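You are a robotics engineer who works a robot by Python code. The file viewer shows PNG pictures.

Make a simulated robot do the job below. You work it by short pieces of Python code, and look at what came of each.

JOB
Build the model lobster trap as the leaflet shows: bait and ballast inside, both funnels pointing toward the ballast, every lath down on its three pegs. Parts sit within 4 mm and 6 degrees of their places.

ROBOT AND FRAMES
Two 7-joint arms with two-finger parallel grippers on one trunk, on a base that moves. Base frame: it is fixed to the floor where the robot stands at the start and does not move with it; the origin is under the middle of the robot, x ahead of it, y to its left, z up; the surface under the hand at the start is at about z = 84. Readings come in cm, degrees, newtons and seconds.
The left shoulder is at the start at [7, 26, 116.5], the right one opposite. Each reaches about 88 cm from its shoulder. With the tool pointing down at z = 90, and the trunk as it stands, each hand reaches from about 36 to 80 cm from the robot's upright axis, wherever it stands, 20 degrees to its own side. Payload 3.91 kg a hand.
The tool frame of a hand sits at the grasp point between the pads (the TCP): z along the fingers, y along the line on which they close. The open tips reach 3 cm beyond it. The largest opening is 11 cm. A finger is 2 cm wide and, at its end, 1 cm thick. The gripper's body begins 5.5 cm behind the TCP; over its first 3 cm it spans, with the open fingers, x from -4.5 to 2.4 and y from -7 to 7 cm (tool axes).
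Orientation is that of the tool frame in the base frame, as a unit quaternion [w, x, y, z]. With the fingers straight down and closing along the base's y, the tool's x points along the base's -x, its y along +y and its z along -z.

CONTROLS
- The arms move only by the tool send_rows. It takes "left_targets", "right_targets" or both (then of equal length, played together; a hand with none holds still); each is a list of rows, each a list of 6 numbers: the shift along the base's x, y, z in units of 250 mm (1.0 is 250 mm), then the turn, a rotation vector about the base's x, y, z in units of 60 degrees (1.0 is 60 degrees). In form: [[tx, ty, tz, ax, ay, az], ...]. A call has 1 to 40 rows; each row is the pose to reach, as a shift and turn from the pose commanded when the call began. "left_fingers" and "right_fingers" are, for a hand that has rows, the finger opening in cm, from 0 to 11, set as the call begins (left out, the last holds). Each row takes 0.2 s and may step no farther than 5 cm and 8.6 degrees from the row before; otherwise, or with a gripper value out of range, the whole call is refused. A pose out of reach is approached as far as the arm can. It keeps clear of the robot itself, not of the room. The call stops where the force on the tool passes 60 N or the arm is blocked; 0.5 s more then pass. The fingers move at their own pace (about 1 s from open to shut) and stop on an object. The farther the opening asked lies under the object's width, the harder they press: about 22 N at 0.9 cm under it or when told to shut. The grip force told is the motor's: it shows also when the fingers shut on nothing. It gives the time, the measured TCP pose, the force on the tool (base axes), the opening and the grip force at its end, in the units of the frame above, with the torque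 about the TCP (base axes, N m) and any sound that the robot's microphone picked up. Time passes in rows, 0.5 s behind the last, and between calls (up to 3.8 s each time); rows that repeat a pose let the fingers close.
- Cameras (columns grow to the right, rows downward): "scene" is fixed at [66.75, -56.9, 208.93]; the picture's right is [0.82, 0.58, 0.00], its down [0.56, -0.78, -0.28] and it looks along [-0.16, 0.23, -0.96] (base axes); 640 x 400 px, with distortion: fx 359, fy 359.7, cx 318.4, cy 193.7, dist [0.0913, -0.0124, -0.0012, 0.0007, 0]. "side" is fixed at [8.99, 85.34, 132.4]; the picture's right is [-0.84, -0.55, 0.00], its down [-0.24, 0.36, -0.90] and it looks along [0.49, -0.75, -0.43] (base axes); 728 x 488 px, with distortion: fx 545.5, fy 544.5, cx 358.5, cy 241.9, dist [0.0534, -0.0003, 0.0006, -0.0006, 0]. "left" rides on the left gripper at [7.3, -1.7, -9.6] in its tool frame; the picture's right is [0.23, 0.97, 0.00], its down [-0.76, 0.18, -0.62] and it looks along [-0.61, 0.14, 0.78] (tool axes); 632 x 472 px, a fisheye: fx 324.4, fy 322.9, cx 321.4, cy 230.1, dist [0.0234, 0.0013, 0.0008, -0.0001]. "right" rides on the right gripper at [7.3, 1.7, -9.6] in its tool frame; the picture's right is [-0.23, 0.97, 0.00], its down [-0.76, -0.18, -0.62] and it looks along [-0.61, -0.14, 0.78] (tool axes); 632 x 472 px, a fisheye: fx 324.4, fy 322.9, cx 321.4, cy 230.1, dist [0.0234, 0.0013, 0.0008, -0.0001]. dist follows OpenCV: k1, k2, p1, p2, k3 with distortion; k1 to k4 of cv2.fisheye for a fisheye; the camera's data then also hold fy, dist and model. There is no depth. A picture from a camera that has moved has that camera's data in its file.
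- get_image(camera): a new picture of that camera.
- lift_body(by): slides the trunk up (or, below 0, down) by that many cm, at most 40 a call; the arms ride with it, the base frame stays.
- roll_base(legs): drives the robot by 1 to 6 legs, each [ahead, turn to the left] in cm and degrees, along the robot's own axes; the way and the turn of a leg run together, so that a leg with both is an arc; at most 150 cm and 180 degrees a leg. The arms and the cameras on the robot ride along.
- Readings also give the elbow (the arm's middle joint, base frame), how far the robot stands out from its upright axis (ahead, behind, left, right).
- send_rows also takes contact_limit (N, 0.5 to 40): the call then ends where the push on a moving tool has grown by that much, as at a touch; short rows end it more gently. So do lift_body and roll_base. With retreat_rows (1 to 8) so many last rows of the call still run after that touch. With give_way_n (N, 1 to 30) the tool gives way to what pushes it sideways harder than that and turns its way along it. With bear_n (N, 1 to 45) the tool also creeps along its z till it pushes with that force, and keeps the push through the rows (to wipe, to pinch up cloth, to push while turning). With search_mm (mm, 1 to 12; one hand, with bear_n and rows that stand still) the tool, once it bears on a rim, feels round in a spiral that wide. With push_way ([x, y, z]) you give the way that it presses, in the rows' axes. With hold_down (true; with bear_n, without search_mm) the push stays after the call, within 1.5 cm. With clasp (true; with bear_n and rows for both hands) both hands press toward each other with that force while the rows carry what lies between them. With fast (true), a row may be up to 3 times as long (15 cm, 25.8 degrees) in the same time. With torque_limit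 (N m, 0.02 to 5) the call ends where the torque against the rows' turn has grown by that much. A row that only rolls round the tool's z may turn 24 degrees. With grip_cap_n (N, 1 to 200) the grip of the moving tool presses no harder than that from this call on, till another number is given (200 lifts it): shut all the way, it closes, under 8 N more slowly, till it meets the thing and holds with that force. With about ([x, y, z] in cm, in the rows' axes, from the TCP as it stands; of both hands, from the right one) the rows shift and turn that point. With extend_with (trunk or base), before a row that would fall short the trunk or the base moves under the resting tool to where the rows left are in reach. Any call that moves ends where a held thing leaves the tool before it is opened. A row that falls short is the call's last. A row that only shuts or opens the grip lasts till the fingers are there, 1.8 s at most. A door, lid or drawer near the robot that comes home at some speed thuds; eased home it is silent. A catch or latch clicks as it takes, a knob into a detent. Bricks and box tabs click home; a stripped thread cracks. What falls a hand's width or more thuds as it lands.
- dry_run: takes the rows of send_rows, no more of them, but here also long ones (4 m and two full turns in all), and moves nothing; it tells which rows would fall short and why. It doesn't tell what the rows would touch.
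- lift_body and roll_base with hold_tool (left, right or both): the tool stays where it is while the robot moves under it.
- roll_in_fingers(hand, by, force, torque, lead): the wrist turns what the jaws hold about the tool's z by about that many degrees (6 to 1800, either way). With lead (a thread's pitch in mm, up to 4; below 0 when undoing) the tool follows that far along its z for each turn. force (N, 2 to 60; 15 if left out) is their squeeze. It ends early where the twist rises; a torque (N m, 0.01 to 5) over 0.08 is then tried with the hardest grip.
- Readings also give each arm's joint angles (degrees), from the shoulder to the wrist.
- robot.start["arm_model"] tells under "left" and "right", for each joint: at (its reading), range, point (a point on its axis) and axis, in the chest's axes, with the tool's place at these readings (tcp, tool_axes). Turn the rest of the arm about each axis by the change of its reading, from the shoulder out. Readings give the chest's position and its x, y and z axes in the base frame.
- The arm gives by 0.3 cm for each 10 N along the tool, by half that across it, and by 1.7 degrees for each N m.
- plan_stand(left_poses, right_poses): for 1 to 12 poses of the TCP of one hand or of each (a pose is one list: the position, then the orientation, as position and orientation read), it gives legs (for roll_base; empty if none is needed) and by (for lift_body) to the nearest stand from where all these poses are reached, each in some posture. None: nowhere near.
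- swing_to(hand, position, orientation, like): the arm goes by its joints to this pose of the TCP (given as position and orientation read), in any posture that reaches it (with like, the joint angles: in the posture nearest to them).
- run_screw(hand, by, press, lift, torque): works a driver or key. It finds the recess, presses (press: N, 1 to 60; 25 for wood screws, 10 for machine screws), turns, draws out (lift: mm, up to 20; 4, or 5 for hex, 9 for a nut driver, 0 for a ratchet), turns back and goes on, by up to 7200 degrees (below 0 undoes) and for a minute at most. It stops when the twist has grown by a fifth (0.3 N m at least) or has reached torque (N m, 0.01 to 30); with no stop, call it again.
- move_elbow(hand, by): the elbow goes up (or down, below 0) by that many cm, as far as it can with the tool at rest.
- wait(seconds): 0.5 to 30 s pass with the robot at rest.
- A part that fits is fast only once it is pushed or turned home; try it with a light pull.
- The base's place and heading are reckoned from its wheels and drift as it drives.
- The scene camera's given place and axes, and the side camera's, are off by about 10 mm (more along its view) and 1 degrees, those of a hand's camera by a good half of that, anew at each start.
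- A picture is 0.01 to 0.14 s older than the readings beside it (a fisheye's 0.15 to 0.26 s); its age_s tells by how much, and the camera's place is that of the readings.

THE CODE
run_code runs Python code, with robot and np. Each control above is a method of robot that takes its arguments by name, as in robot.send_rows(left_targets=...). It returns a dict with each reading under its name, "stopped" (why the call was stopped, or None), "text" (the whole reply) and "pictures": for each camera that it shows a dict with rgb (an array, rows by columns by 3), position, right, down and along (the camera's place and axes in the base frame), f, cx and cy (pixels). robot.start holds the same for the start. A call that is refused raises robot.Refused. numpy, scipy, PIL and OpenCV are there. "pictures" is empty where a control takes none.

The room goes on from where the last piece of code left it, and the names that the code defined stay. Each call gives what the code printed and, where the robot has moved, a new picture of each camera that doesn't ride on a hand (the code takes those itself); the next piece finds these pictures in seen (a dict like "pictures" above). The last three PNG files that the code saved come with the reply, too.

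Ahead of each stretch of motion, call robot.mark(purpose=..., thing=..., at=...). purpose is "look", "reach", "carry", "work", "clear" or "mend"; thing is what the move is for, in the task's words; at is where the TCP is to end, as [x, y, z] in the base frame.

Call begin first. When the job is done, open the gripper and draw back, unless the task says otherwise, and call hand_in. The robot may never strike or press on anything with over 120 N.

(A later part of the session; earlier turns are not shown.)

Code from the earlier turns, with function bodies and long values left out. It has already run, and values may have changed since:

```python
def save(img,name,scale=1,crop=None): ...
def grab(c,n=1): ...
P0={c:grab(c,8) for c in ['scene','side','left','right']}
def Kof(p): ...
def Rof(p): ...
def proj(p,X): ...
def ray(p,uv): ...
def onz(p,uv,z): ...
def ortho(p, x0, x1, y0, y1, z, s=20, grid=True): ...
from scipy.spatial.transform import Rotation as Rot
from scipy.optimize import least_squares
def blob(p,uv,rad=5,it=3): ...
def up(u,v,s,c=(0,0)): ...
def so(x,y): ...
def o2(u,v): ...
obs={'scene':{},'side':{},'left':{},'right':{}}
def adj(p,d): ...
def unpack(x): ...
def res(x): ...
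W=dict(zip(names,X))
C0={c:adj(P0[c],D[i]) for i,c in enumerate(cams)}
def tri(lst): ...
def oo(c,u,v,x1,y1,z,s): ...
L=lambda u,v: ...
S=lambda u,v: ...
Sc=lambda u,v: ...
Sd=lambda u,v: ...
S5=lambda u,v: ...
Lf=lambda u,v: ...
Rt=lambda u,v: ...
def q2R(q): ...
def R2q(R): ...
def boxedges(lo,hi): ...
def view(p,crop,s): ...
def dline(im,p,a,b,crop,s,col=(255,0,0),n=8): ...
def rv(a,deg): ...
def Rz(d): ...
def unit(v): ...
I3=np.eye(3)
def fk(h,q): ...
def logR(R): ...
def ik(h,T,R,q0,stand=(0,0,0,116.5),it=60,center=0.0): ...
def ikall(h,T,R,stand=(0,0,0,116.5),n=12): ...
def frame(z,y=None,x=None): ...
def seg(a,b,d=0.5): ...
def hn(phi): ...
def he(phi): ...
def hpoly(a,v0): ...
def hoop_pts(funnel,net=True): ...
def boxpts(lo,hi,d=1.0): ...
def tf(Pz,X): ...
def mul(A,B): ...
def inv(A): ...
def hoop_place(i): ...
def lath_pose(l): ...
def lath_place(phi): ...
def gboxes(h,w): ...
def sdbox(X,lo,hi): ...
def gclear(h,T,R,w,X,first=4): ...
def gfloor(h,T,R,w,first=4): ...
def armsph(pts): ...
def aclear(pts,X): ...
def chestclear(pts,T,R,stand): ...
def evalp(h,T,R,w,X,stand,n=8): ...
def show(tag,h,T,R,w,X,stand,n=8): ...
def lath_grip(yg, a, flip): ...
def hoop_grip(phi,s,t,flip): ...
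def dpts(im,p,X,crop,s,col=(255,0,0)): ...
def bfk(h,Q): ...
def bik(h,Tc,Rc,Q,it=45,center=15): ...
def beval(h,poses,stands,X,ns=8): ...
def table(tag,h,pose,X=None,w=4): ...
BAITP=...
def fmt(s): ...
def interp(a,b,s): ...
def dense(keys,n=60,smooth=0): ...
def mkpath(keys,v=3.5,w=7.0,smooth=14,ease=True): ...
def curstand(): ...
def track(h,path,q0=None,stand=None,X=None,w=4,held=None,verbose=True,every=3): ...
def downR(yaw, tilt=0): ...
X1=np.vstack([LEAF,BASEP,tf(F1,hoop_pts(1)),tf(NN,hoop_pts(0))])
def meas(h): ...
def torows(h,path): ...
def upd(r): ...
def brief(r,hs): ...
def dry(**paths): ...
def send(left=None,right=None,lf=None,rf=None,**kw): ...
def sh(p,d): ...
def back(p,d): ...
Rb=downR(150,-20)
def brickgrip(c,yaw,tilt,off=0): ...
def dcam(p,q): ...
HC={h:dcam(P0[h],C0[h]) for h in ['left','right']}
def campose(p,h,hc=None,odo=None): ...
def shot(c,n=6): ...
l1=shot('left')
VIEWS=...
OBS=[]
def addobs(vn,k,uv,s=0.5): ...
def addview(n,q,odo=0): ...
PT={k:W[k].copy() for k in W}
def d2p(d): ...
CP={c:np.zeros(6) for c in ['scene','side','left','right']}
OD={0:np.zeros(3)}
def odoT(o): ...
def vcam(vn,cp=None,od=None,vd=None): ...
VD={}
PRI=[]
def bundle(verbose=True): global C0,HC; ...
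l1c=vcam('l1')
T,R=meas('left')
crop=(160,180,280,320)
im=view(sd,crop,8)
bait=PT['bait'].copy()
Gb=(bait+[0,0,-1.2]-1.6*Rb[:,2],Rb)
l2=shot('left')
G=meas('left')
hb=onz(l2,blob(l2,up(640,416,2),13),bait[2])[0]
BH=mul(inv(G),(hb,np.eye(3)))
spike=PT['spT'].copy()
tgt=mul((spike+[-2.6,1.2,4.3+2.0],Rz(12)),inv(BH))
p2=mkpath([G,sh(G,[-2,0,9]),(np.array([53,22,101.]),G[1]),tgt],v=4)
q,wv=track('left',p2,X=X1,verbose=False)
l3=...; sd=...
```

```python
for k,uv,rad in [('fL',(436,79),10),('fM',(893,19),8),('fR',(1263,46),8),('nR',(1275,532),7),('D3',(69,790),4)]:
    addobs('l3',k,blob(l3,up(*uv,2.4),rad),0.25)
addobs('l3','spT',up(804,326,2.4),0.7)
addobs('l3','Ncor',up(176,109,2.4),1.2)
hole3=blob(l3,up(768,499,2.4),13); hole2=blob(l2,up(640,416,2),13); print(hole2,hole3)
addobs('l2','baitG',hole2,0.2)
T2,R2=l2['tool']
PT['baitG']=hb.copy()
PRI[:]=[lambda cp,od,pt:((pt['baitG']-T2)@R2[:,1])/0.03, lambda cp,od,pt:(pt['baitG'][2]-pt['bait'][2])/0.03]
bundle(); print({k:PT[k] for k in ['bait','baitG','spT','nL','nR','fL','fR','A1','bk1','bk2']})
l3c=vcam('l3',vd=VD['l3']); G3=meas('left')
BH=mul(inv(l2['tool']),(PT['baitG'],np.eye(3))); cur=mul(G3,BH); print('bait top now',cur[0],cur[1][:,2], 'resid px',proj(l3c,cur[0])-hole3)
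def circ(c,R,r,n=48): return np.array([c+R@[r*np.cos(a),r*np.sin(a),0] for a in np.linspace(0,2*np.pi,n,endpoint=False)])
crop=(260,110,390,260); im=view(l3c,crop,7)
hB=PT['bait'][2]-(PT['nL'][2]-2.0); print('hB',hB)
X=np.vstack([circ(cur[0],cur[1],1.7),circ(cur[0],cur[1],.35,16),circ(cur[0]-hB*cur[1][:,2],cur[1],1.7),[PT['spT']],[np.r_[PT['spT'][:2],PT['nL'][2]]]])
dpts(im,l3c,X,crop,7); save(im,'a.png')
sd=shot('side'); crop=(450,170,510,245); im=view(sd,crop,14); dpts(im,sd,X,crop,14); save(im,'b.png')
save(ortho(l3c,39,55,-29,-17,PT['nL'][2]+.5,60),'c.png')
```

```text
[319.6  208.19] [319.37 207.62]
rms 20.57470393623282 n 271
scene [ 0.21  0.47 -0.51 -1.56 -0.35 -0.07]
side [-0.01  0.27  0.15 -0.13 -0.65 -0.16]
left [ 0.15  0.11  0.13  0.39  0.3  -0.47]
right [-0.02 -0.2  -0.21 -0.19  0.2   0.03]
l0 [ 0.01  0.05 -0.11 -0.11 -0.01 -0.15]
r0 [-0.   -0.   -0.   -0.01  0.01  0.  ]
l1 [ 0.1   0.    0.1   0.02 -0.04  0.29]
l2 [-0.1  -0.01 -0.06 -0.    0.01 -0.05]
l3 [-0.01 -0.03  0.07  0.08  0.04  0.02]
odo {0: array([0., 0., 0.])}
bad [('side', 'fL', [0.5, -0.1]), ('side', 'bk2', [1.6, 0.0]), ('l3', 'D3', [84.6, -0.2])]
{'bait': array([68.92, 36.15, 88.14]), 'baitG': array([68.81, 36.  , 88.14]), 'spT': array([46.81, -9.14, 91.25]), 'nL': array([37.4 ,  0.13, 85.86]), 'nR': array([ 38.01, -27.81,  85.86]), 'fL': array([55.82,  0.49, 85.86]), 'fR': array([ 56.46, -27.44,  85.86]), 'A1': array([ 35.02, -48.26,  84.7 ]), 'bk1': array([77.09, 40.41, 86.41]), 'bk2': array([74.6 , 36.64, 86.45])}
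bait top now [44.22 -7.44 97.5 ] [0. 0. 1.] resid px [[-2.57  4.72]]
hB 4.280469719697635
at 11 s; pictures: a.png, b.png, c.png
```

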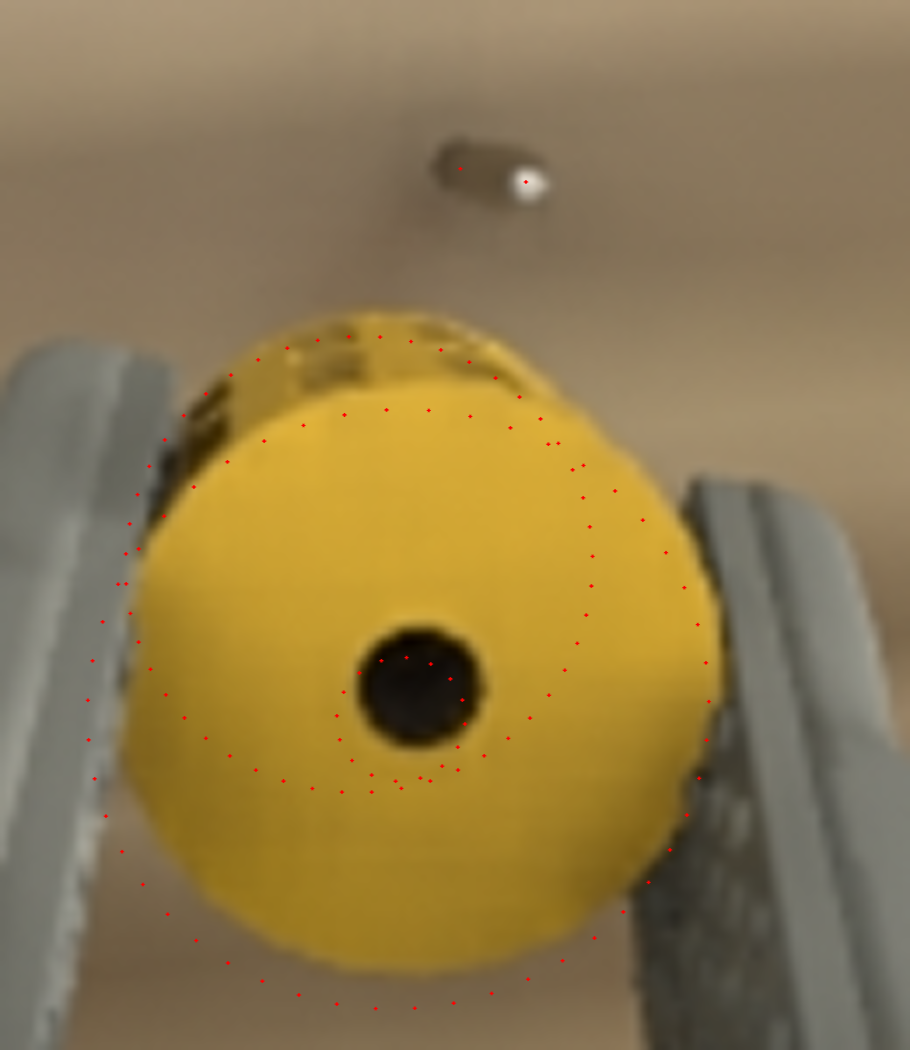

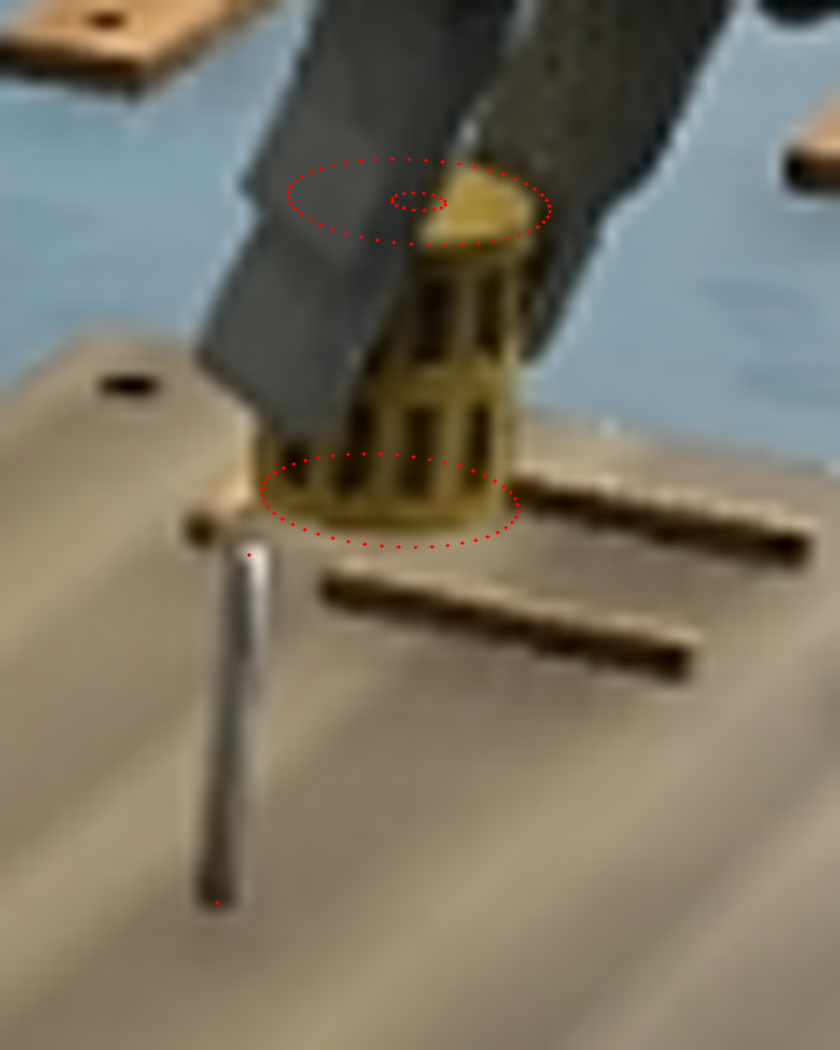

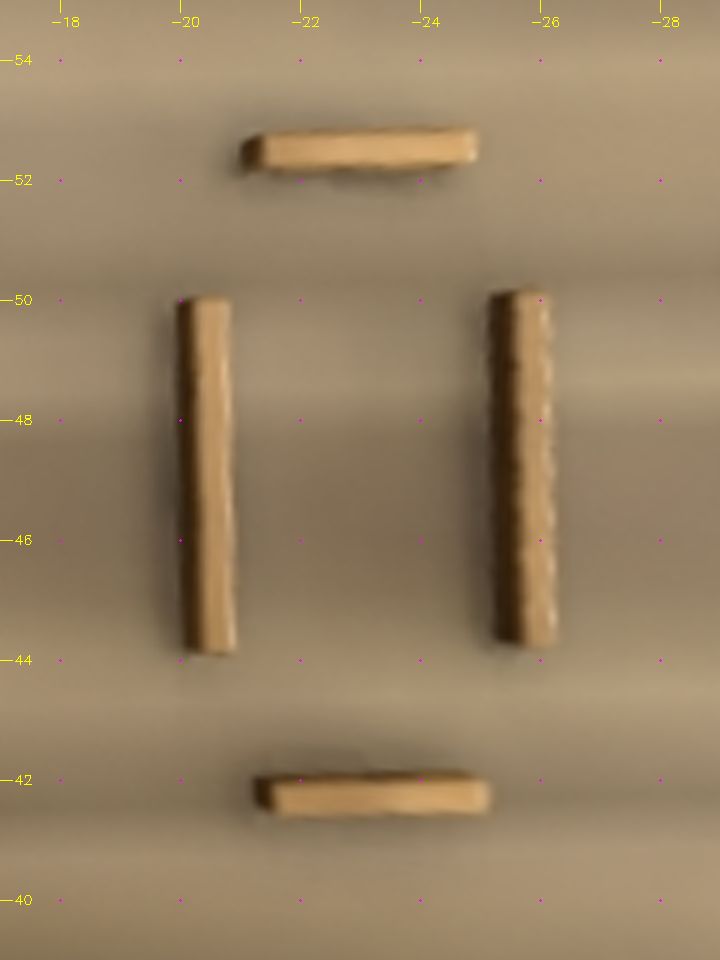

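```python
for q in [l1,l2,l3]:
    T,R=q['tool']; raw=q['raw']; print(R.T@(raw['position']-T), np.round(R.T@raw['along'],4), np.round(R.T@raw['right'],4))
OBS[:]=[(o[0],'D2',o[2],o[3]) if o[:2]==('l3','D3') else o for o in OBS]
import types
VS=np.array([.09,.09,.09,.18,.18,.18])
def bundle(verbose=True):
    global HC,C0
    ks=sorted({o[1] for o in OBS}); vs=[v for v in VIEWS if VIEWS[v]['cam'] in HC]; ods=[o for o in OD if o!=0]
    for k in ks:
        if k not in PT: PT[k]=tri([(vcam(o[0]),o[2]) for o in OBS if o[1]==k])[0]
    byv={v:[o for o in OBS if o[0]==v] for v in VIEWS}
    cs=list(CP)
    x0=np.r_[np.ravel([CP[c] for c in cs]),np.ravel([VD.get(v,np.zeros(6)) for v in vs]),np.ravel([OD[o] for o in ods]),np.ravel([PT[k] for k in ks])]
    def un(x):
        i=24; cp=dict(zip(cs,x[:24].reshape(4,6))); vd=dict(zip(vs,x[i:i+6*len(vs)].reshape(-1,6))); i+=6*len(vs)
        od={0:np.zeros(3)}; od.update(zip(ods,x[i:i+3*len(ods)].reshape(-1,3))); i+=3*len(ods)
        return cp,vd,od,dict(zip(ks,x[i:].reshape(-1,3)))
    def rs(x):
        cp,vd,od,pt=un(x); r=[]
        for v,os_ in byv.items():
            if not os_: continue
            q=vcam(v,cp,od,vd.get(v)); r.append(((proj(q,[pt[o[1]] for o in os_])-np.array([o[2] for o in os_]))/np.array([o[3] for o in os_])[:,None]).ravel())
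        for c in cs: r.append(cp[c]/(np.array([.7,.7,1.2,.8,.8,.8]) if c in('scene','side') else np.array([.35,.35,.6,.45,.45,.45])))
        for v in vs: r.append(vd[v]/VS)
        for o in ods: r.append(od[o]/np.array([3,3,3]))
        zb=np.array([pt[k][2] for k in ks if k in ('nL','nM','nR','fL','fM','fR')]); r.append((zb-zb.mean())/0.01)
        zl=np.array([pt[k][2] for k in ks if len(k)==2 and k[0] in 'ABCDE' and k[1] in '123']); r.append((zl-zl.mean())/0.01)
        for f in PRI: r.append(np.atleast_1d(f(cp,od,pt)))
        return np.concatenate(r)
    s=least_squares(rs,x0,loss='soft_l1',max_nfev=40)
    cp,vd,od,pt=un(s.x); CP.update(cp); VD.update(vd); OD.update(od); PT.update(pt)
    HC={h:d2p(CP[h]) for h in ['left','right']}
    C0={'scene':vcam('scene'),'side':vcam('side'),'left':vcam('l0',vd=VD['l0']),'right':vcam('r0',vd=VD['r0'])}
    if verbose:
        print('rms',np.sqrt(np.mean(s.fun**2)),'n',len(s.fun))
        for c in cs: print(c,CP[c])
        for v in vs: print(v,VD[v])
        print('odo',OD)
        bad=[(o[0],o[1],np.round(proj(vcam(o[0],vd=VD.get(o[0])),PT[o[1]])[0]-o[2],1).tolist()) for o in OBS if np.abs(proj(vcam(o[0],vd=VD.get(o[0])),PT[o[1]])[0]-o[2]).max()>2.2*o[3]]
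        print('bad',bad)
bundle(); print({k:PT[k] for k in ['bait','baitG','spT','nL','nR','fL','fR','A1','bk1','bk2']})
l3c=vcam('l3',vd=VD['l3']); l2c=vcam('l2',vd=VD['l2'])
dist=np.linalg.norm(PT['baitG']-l2c['position']); top=l3c['position']+dist*ray(l3c,hole3)[0]; print('top',top,dist)
hB=4.1
X=np.vstack([circ(top,I3,1.7),circ(top,I3,.35,16),circ(top-[0,0,hB],I3,1.7),[PT['spT']],[np.r_[PT['spT'][:2],PT['nL'][2]]]])
crop=(260,110,390,260); im=view(l3c,crop,7); dpts(im,l3c,X,crop,7); save(im,'a.png')
sd=shot('side'); crop=(450,170,510,245); im=view(sd,crop,14); dpts(im,sd,X,crop,14); save(im,'b.png')
```

```text
[ 7.3  -1.82 -9.68] [-0.61  0.14  0.78] [ 0.23  0.97 -0.  ]
[ 7.31 -1.65 -9.52] [-0.61  0.14  0.78] [ 0.23  0.97 -0.  ]
[ 7.42 -1.68 -9.56] [-0.61  0.14  0.78] [ 0.23  0.97 -0.  ]
rms 0.5362299084594104 n 271
scene [ 0.35  0.23 -0.65 -1.65 -0.42  0.02]
side [-0.11  0.24  0.11 -0.13 -0.6  -0.12]
left [ 0.22  0.03  0.01  0.2   0.08 -0.44]
right [ 0.01 -0.24 -0.32 -0.2   0.12  0.09]
l0 [ 0.02  0.04 -0.04 -0.07  0.14 -0.15]
r0 [ 0.   -0.01 -0.01 -0.03  0.02  0.01]
l1 [ 0.12 -0.01  0.13  0.11 -0.09  0.34]
l2 [-0.12 -0.01 -0.07  0.02  0.02 -0.11]
l3 [-0.01 -0.01  0.02 -0.02 -0.04 -0.  ]
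odo {0: array([0., 0., 0.])}
bad [('side', 'bk2', [1.7, -0.0])]
{'bait': array([68.99, 36.1 , 88.14]), 'baitG': array([68.86, 35.97, 88.15]), 'spT': array([46.82, -9.13, 91.27]), 'nL': array([37.39,  0.17, 85.89]), 'nR': array([ 37.96, -27.77,  85.89]), 'fL': array([55.87,  0.53, 85.89]), 'fR': array([ 56.42, -27.4 ,  85.89]), 'A1': array([ 34.94, -48.22,  84.71]), 'bk1': array([77.19, 40.39, 86.43]), 'bk2': array([74.69, 36.61, 86.46])}
top [44.4  -7.57 97.49] 12.469893315088882
at 11 s; pictures: a.png, b.png
```

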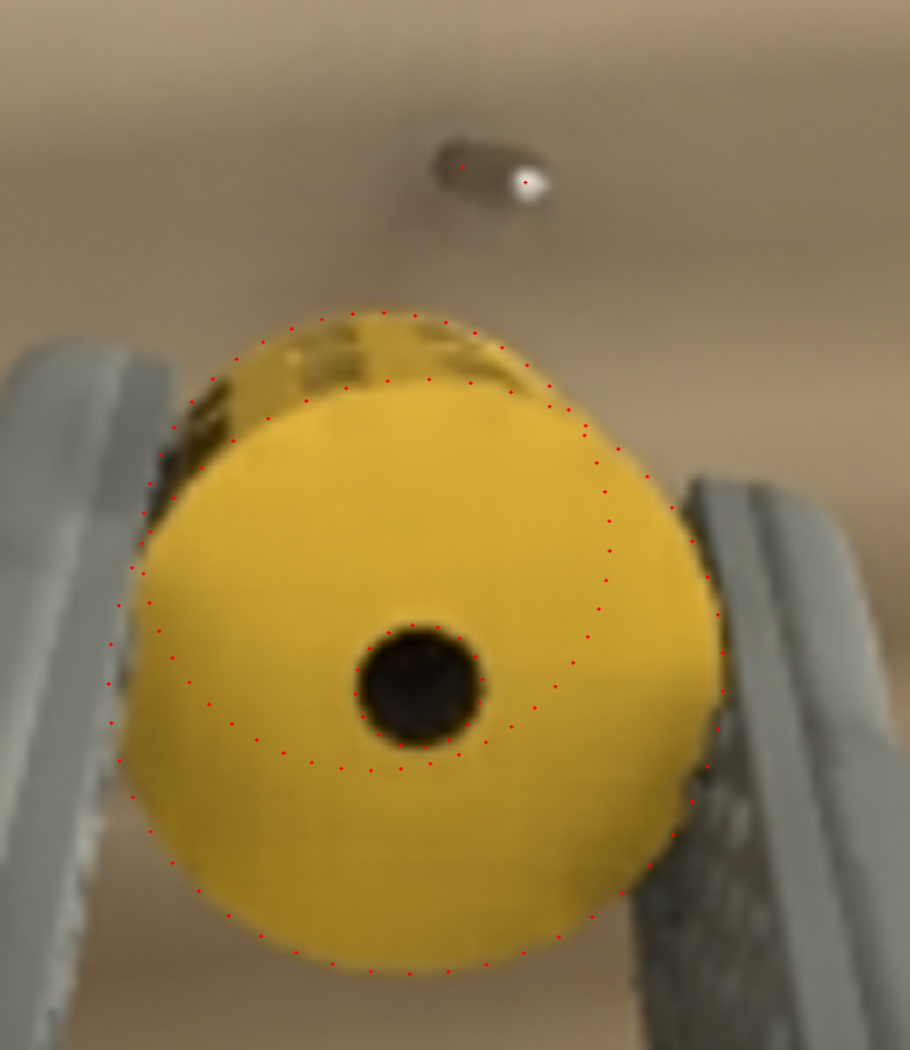

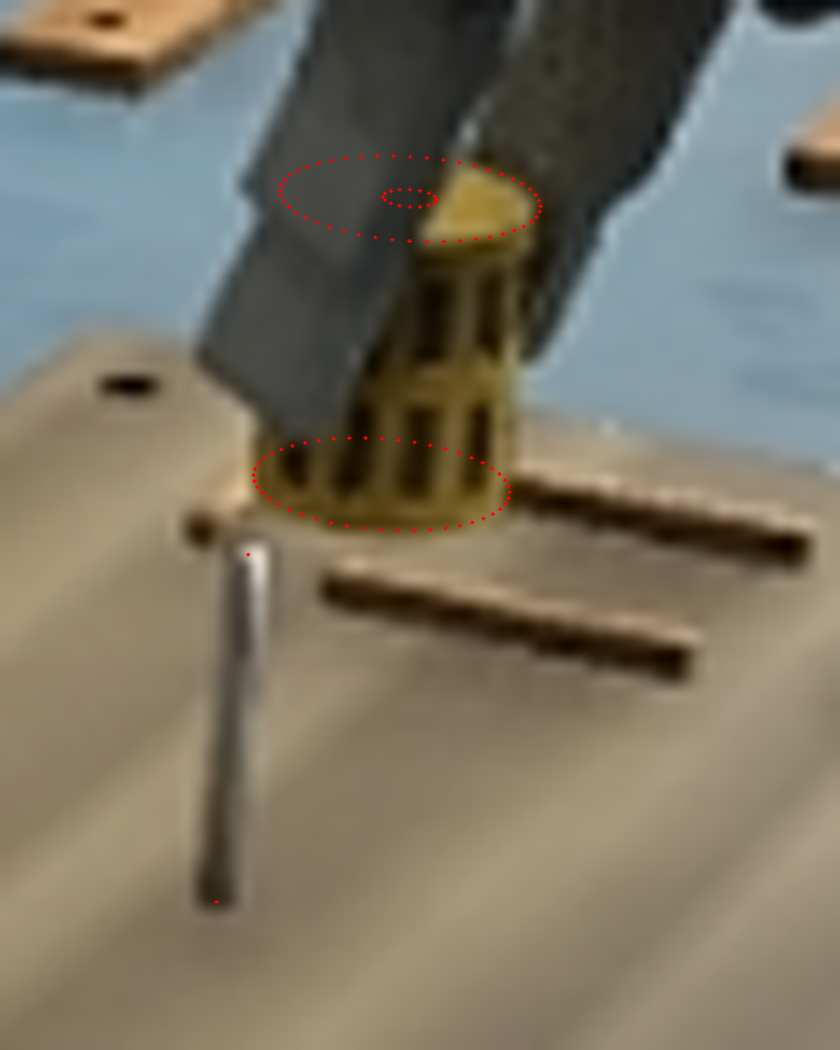

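```python
G=meas('left'); d=np.array([46.85,-9.12])-top[:2]
path=mkpath([G,sh(G,[d[0],d[1],-0.9]),sh(G,[d[0],d[1],-2.0])],v=0.9,smooth=3,ease=False)+[sh(G,[d[0],d[1],-z]) for z in np.arange(2.5,7.95,0.45)]
robot.mark(purpose='carry',thing='bait',at=path[-1][0].tolist())
r=send(left=path,contact_limit=6); print(r['text'])
print('moved',meas('left')[0]-G[0])
l4=shot('left'); save(l4['rgb'],'a.png',2)
```

```text
t 15.8 stopped: stopped in row 18 (left hand): the force on the tool changed by as much as was asked; the commanded pose now lies on the row's line, as far along as the tool got
  left [46.17, -8.89, 90.58] F [-1.7, -1.9, 0.0] M [0.0, 0.02, -0.04] w 3.14 g 21.6 q [106, -13, -111, 101, -65, -9, 5]
  extra {"left joints allow a turn about the tool's z of": [150.0, -170.0], 'stopped in row 18 (left hand)': "the force on the tool changed by as much as was asked; the commanded pose now lies on the row's line, as far along as the tool got"}
  chest [-0.08, -0.06, 116.65] base [0.26, 0.27, -0.0]
time_s: 15.8
left_position: [46.17, -8.89, 90.58]
left_orientation: [0.029, 0.971, -0.158, 0.175]
left_wrist_force: [-1.7, -1.9, 0.0]
left_moment: [0.0, 0.02, -0.04]
left_gripper_width: 3.14
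left_grip_force: 21.6
left_joint angles: [106.2, -12.9, -110.6, 100.8, -65.0, -9.3, 5.0]
left_elbow: [42.24, 14.65, 125.52]
right_position: [38.13, -50.52, 117.38]
right_orientation: [0.0, -0.001, 1.0, 0.0]
right_wrist_force: [-0.1, -0.3, 0.6]
right_moment: [0.02, 0.03, 0.01]
right_gripper_width: 11.01
right_grip_force: 0.0
right_joint angles: [-5.7, 137.3, 10.1, 106.9, -74.2, 44.9, 120.3]
right_elbow: [12.78, -51.29, 144.33]
left joints allow a turn about the tool's z of: [150.0, -170.0]
trunk travel left (down, up): [-67.6, 26.4]
robot x, y, heading: [0.26, 0.27, -0.0]
stands out: [51.8, 28.4, 32.8, 59.3]
chest position: [-0.08, -0.06, 116.65]
chest axes: [[1.0, 0.0, 0.0004], [0.0, 1.0, 0.0004], [-0.0004, -0.0004, 1.0]]
stopped in row 18 (left hand): the force on the tool changed by as much as was asked; the commanded pose now lies on the row's line, as far along as the tool got
moved [ 2.5  -1.64 -7.41]
at 16 s; pictures: scene, side, a.png
```

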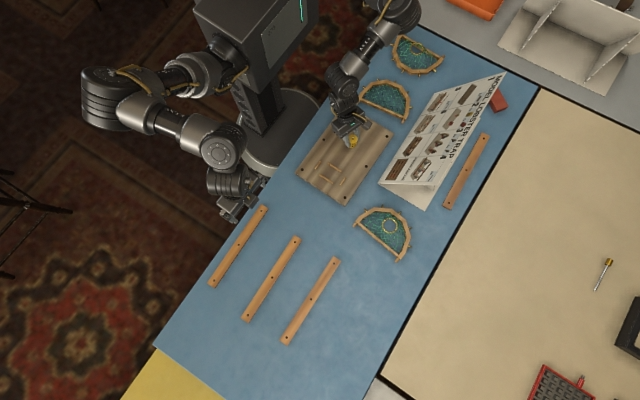

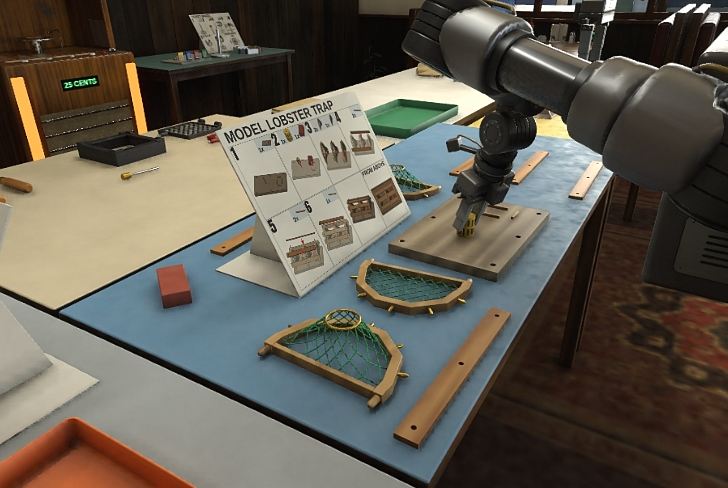

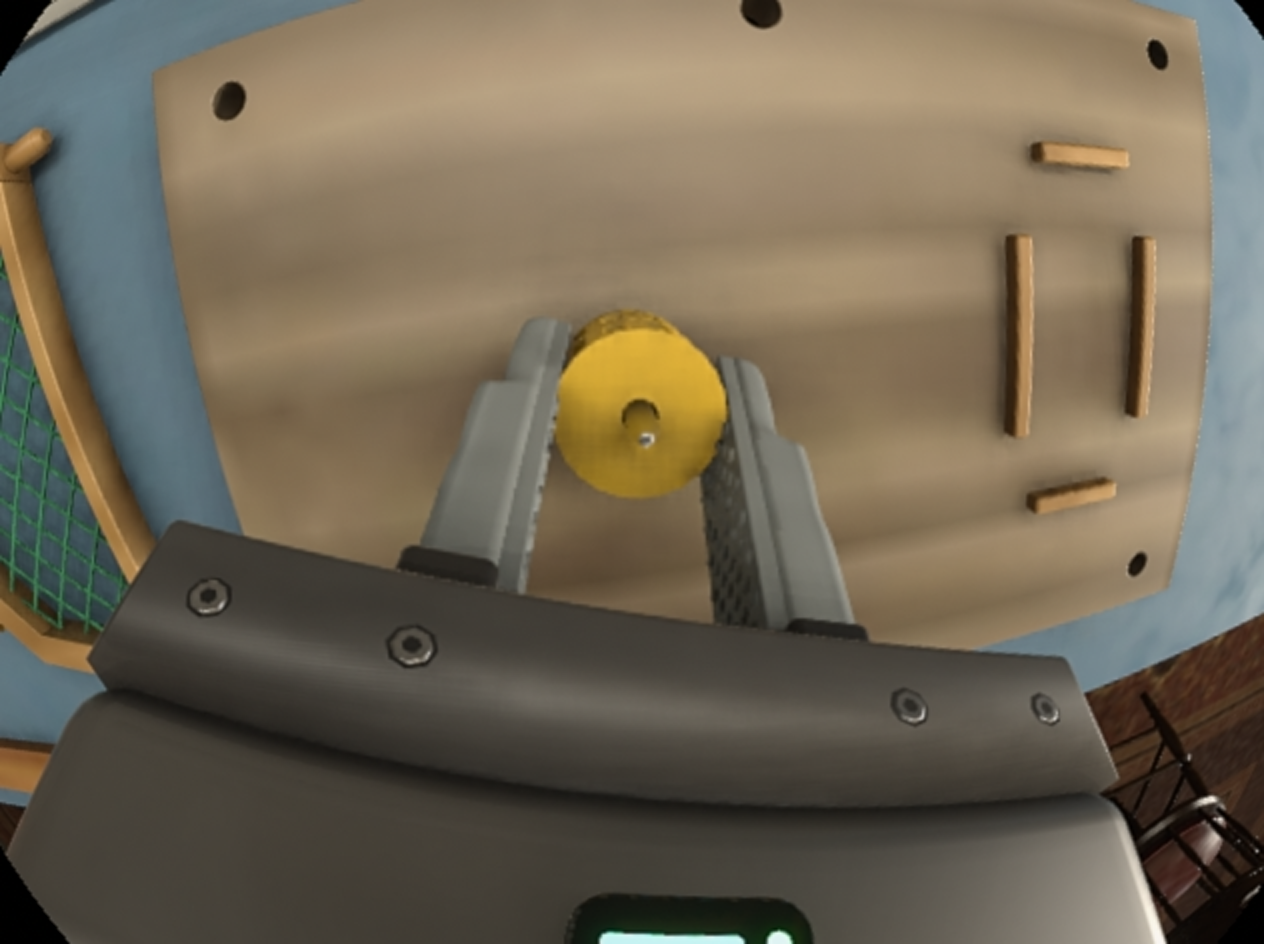

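```python
ZB=85.89; ZT=83.95
G=meas('left')
brick=np.array([80.07,35.8,86.45])
def brickgrip(c,yaw,tilt):
    R=downR(yaw,tilt); return (c+[0,0,-0.55]-2.5*R[:,2],R)
Gk=brickgrip(brick,146.5,-33)
p3=[G]+mkpath([G,sh(G,[-1,0,8]),(np.array([54,24,102.]),downR(150,-28)),back(Gk,6)],v=4)
q,wv=track('left',p3+[Gk],X=np.vstack([X1,BAITP]),w=7,verbose=False); print(q,wv)
if dry(left=p3+[Gk]):
    robot.mark(purpose='clear',thing='bait',at=sh(G,[-1,0,8])[0].tolist())
    r=send(left=[G],lf=7)
    robot.mark(purpose='reach',thing='ballast',at=Gk[0].tolist())
    r=send(left=p3[1:])
    l5=shot('left'); addview('l5',l5)
    bx=boxpts((-4.95,-2.25,-2.5),(4.95,2.25,0),0.5)
    crop=(100,0,600,330); im=view(l5,crop,3); dpts(im,l5,np.vstack([tf((brick,Rz(-33.5)),bx),[PT['E1'],PT['E2'],PT['leafBL']]]),crop,3); save(im,'a.png')
```

```text
[  86.82   22.23 -110.31   23.63  -44.58   31.32 -105.11] [ 0.  10.2 11.   5.1 18.1 99. ]
DRY every row is in reach
t 16.6 stopped: None
  left [46.33, -8.91, 90.52] F [1.5, -0.7, 0.4] M [0.01, 0.0, -0.01] w 6.96 g 0.0 q [106, -13, -111, 101, -65, -9, 5]
  extra {'left_mean force': [-1.19, -0.13, 0.06], 'right_mean force': [-0.12, -0.01, 0.21], "left joints allow a turn about the tool's z of": [150.0, -170.0]}
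  chest [-0.04, -0.06, 116.66] base [0.26, 0.27, -0.0]
t 20.9 stopped: None
  left [76.2, 38.47, 93.13] F [-0.3, 0.6, 0.1] M [-0.01, 0.02, 0.0] w 6.96 g 0.1 q [97, 34, -118, 50, -40, 26, -93]
  extra {"left joints allow a turn about the tool's z of": [100.0, -320.0]}
  chest [0.07, -0.05, 116.73] base [0.26, 0.27, -0.0]
at 21 s; pictures: scene, side, a.png
```

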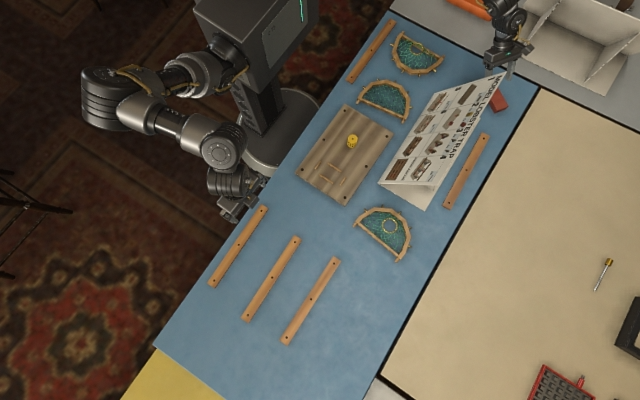

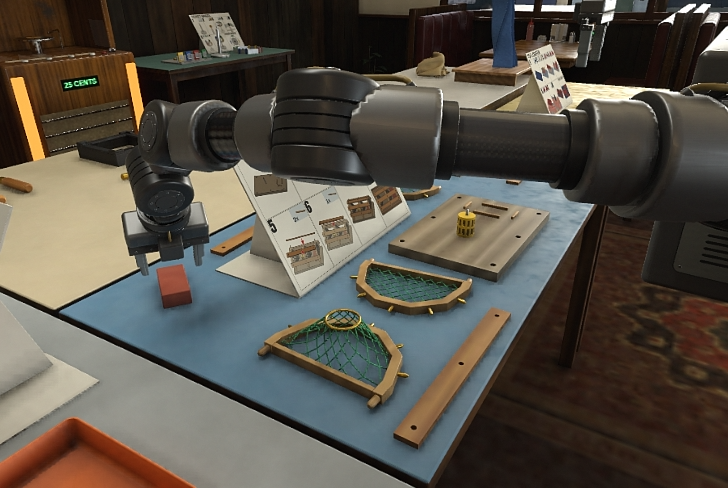

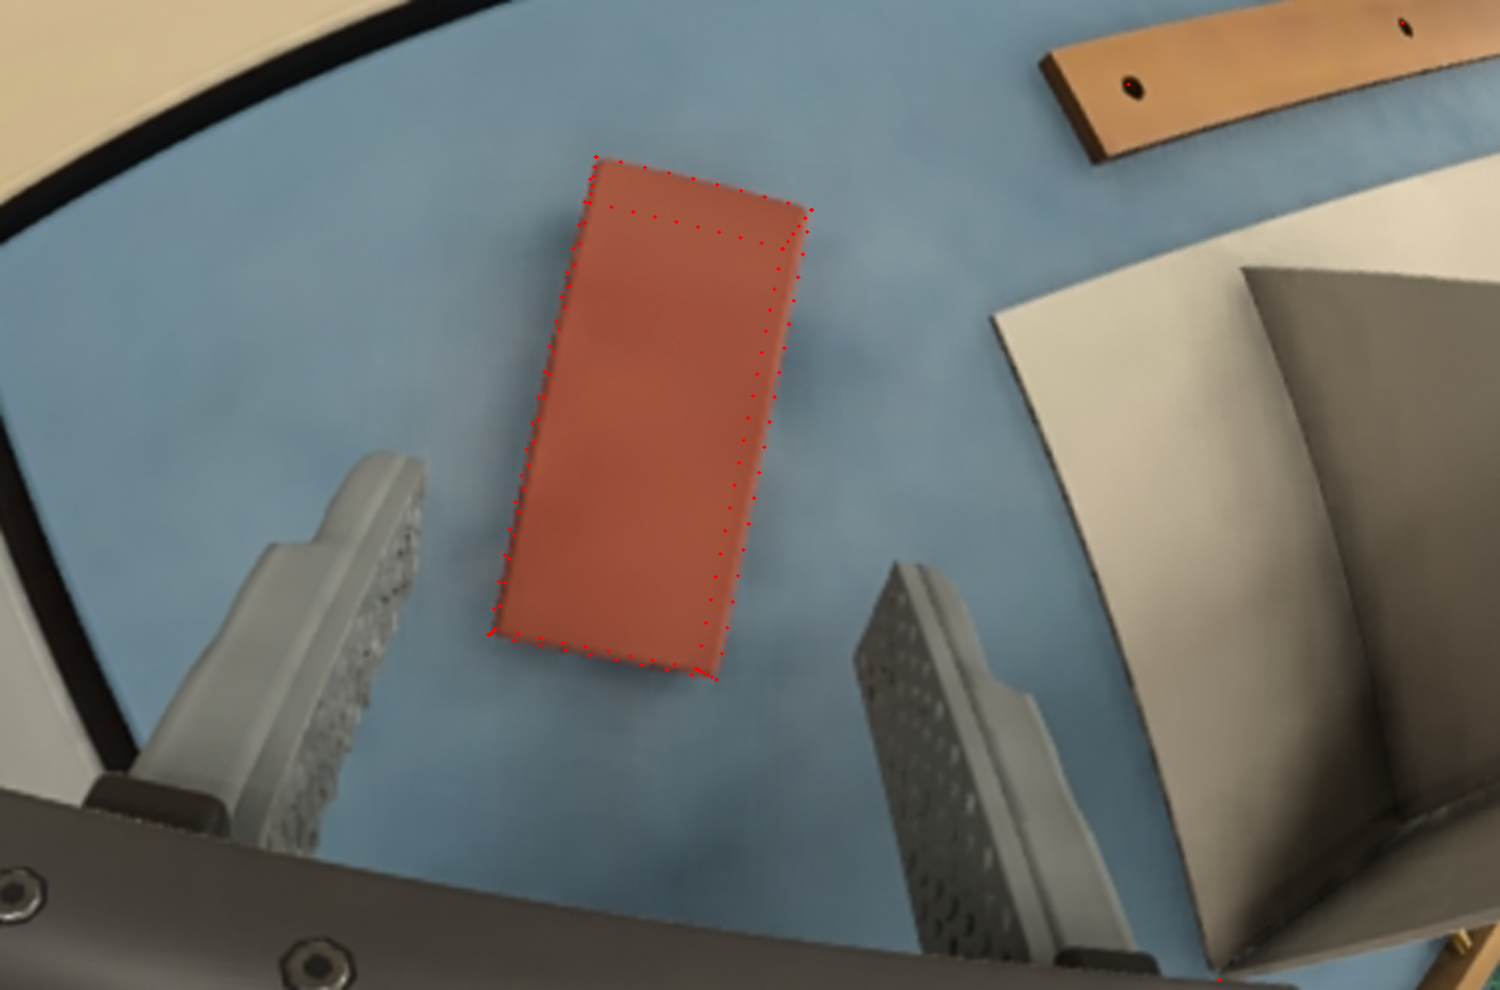

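```python
addobs('l5','E1',blob(l5,up(1133,88,3,(100,0)),7),0.25); addobs('l5','E2',blob(l5,up(1405,27,3,(100,0)),5),0.3)
robot.mark(purpose='reach',thing='ballast',at=Gk[0].tolist())
r=send(left=mkpath([meas('left'),Gk],v=2.2))
r=send(left=[meas('left')],lf=0)
l6=shot('left'); G=meas('left')
KH=mul(inv(G),(brick,Rz(-33.5)))
crop=(100,0,600,330); im=view(l6,crop,3); dpts(im,l6,tf((brick,Rz(-33.5)),bx),crop,3); save(im,'a.png')
BASE=(np.mean([PT[k] for k in ['nL','nM','nR','fL','fM','fR']],0),Rz(1.14))
cr=np.array([47.12,-23.15,ZB+2.5]); print(BASE[0],tf(inv(BASE),cr))
Gc=mul((cr,Rz(1.14)),inv(KH))
for th in (-16,-20,-24,-28):
    mid=(Rz(-th)@(Gc[0]+[-1,2,10]),Rz(-th)@Gc[1])
    p4=mkpath([G,sh(G,[-4,2,7]),(np.array([58,33,100.]),Rz(20)@G[1]),mid],v=4)
    q,wv=track('left',p4,X=np.vstack([X1,BAITP]),held=tf(KH,bx),verbose=False); print(th,mid[0],np.round(q),wv)
    q,wv=track('left',[sh(Gc,[-1,2,10]),sh(Gc,[0,0,4]),Gc],q0=q,stand=(0,0,th,116.6),X=X1,verbose=False); print('    ',np.round(q),wv)
```

```text
t 22.4 stopped: None
  left [78.86, 36.49, 87.94] F [-0.1, 0.1, 0.2] M [-0.03, -0.01, -0.01] w 6.96 g 0.0 q [90, 25, -120, 33, -36, 32, -93]
  extra {"left joints allow a turn about the tool's z of": [100.0, -280.0]}
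  chest [0.08, -0.05, 116.73] base [0.26, 0.27, -0.0]
t 23.7 stopped: None
  left [78.75, 36.49, 87.9] F [0.5, -0.5, 0.3] M [0.07, 0.11, -0.03] w 4.45 g 21.9 q [90, 25, -120, 33, -35, 32, -93]
  extra {'left_mean force': [-0.04, -0.3, 0.3], 'right_mean force': [-0.03, 0.0, -0.05], "left joints allow a turn about the tool's z of": [100.0, -280.0]}
  chest [0.07, -0.06, 116.73] base [0.26, 0.27, -0.0]
[ 46.91 -13.62  85.89] [ 0.02 -9.54  2.5 ]
-16 [48.79 -8.2  99.84] [ 117.  -21. -107.   94.  -82.   -1.   40.] [ 0.5  2.  11.7  7.5 16.1  4. ]
     [ 100.  -21. -109.   85.  -82.  -16.   34.] [ 3.2  2.  15.1  6.4 16.3 99. ]
-20 [49.25 -4.78 99.84] [ 124.  -21. -116.   99.  -73.    4.   47.] [ 0.   2.1 11.7  7.5 16.2  4. ]
     [ 103.  -21. -114.   88.  -82.  -12.   40.] [ 0.5  2.  14.9  6.4 16.2 99. ]
-24 [49.46 -1.33 99.84] [ 125.  -18. -117.  103.  -73.    4.   51.] [ 0.   5.4 11.7  7.5 16.8  4. ]
     [ 108.  -21. -121.   93.  -76.   -7.   48.] [ 0.   2.1 14.7  6.4 16.8 99. ]
-28 [49.43  2.12 99.84] [ 125.  -14. -119.  108.  -73.    4.   55.] [ 0.   8.6 11.7  7.5 17.2  4. ]
     [ 110.  -18. -124.   98.  -74.   -6.   53.] [ 0.   4.8 14.7  6.4 17.3 99. ]
at 24 s; pictures: scene, side, a.png
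```

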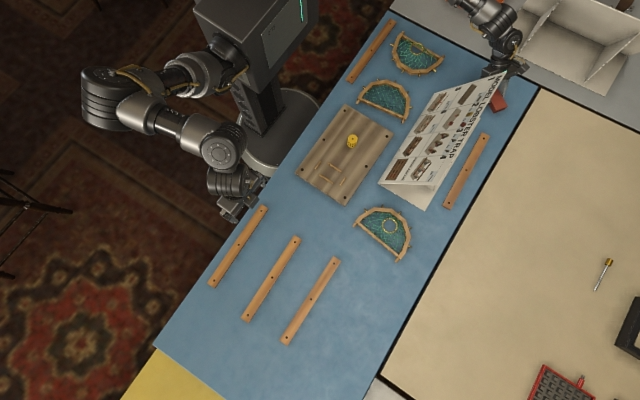

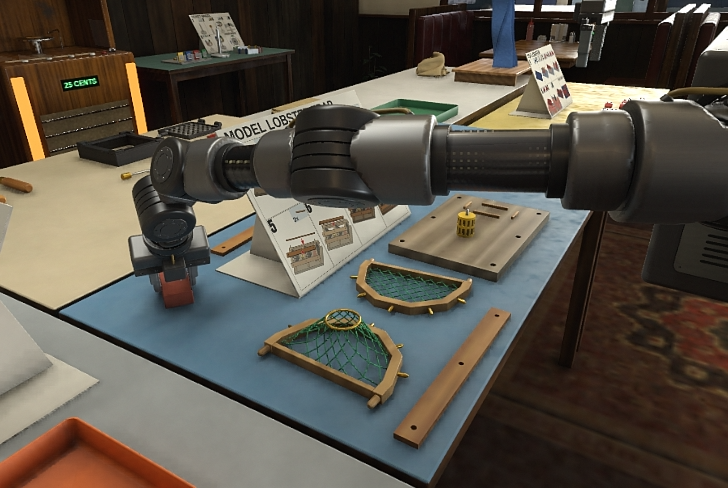

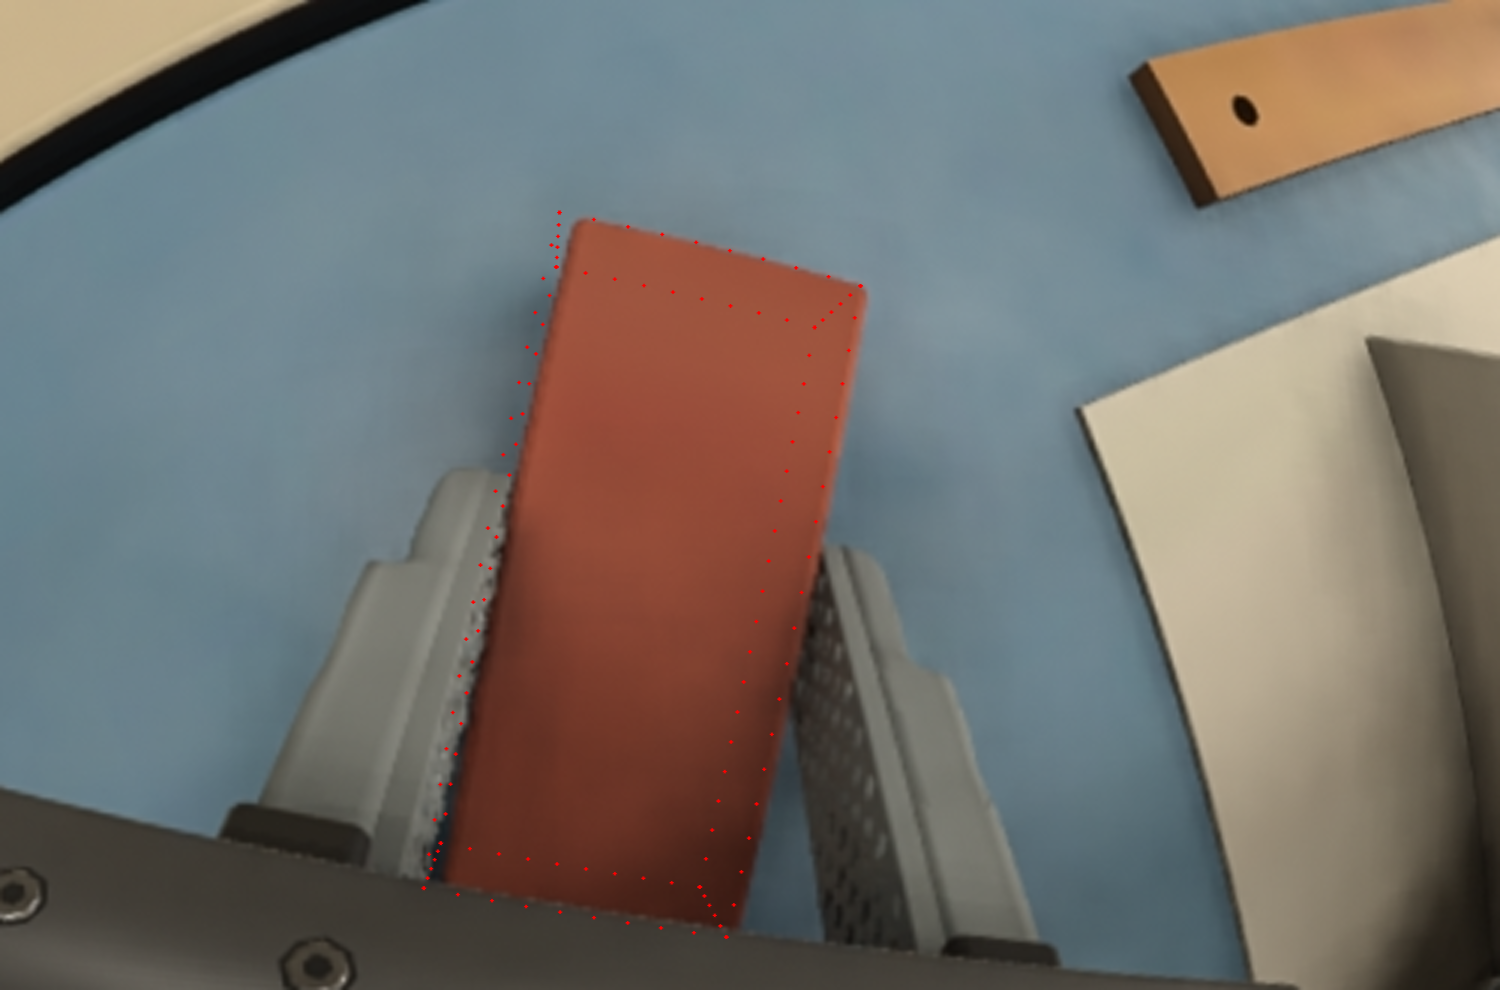

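```python
th=-30
mid=(Rz(-th)@(Gc[0]+[-1.5,1.5,8]),Rz(-th)@Gc[1])
p4=mkpath([G,sh(G,[-3,2,7]),(np.array([58,33,98.]),Rz(22)@G[1]),mid],v=3.8)
q,wv=track('left',p4,X=np.vstack([X1,BAITP]),held=tf(KH,bx),verbose=False); print(mid[0],np.round(q),wv,len(p4))
if dry(left=p4):
    robot.mark(purpose='carry',thing='ballast',at=Gc[0].tolist())
    r=send(left=p4)
    r=robot.roll_base(legs=[[0,th]]); upd(r); brief(r,['left','right'])
    l7=shot('left'); r2=shot('right')
    crop=(0,0,632,472); im=view(l7,crop,2.4); dpts(im,l7,[PT[k] for k in ['nL','nM','nR','fL','fM','fR','spT','A1','B1','C1']],crop,2.4); save(im,'a.png')
    im=view(r2,crop,2); dpts(im,r2,[PT[k] for k in PT if k[0] in 'ABCnf'],crop,2); save(im,'b.png')
```

```text
[49.14  3.16 97.84] [ 123.  -14. -120.  109.  -73.    2.   58.] [ 0.   8.6 11.6  7.  17.4  3.3] 17
DRY every row is in reach
t 27.5 stopped: None
  left [49.13, 3.22, 97.83] F [-0.2, 0.0, -2.5] M [-0.01, 0.04, -0.05] w 4.45 g 21.6 q [124, -14, -120, 109, -72, 2, 58]
  extra {"left joints allow a turn about the tool's z of": [90.0, -110.0]}
  chest [-0.01, -0.04, 116.64] base [0.26, 0.27, -0.0]
t 29.5 stopped: None
  left [44.37, -21.68, 97.81] F [1.0, 0.6, -1.4] M [-0.02, 0.04, 0.0] w 4.45 g 21.7 q [124, -14, -120, 109, -72, 2, 58]
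  right [7.99, -62.92, 117.46] F [0.4, 0.2, 0.6] M [-0.02, 0.01, -0.02] w 11.01 g 0.1 q [-6, 137, 10, 107, -74, 45, 120]
  chest [0.02, -0.06, 116.64] base [0.34, 0.12, -30.0]
at 30 s; pictures: scene, side, a.png, b.png
```

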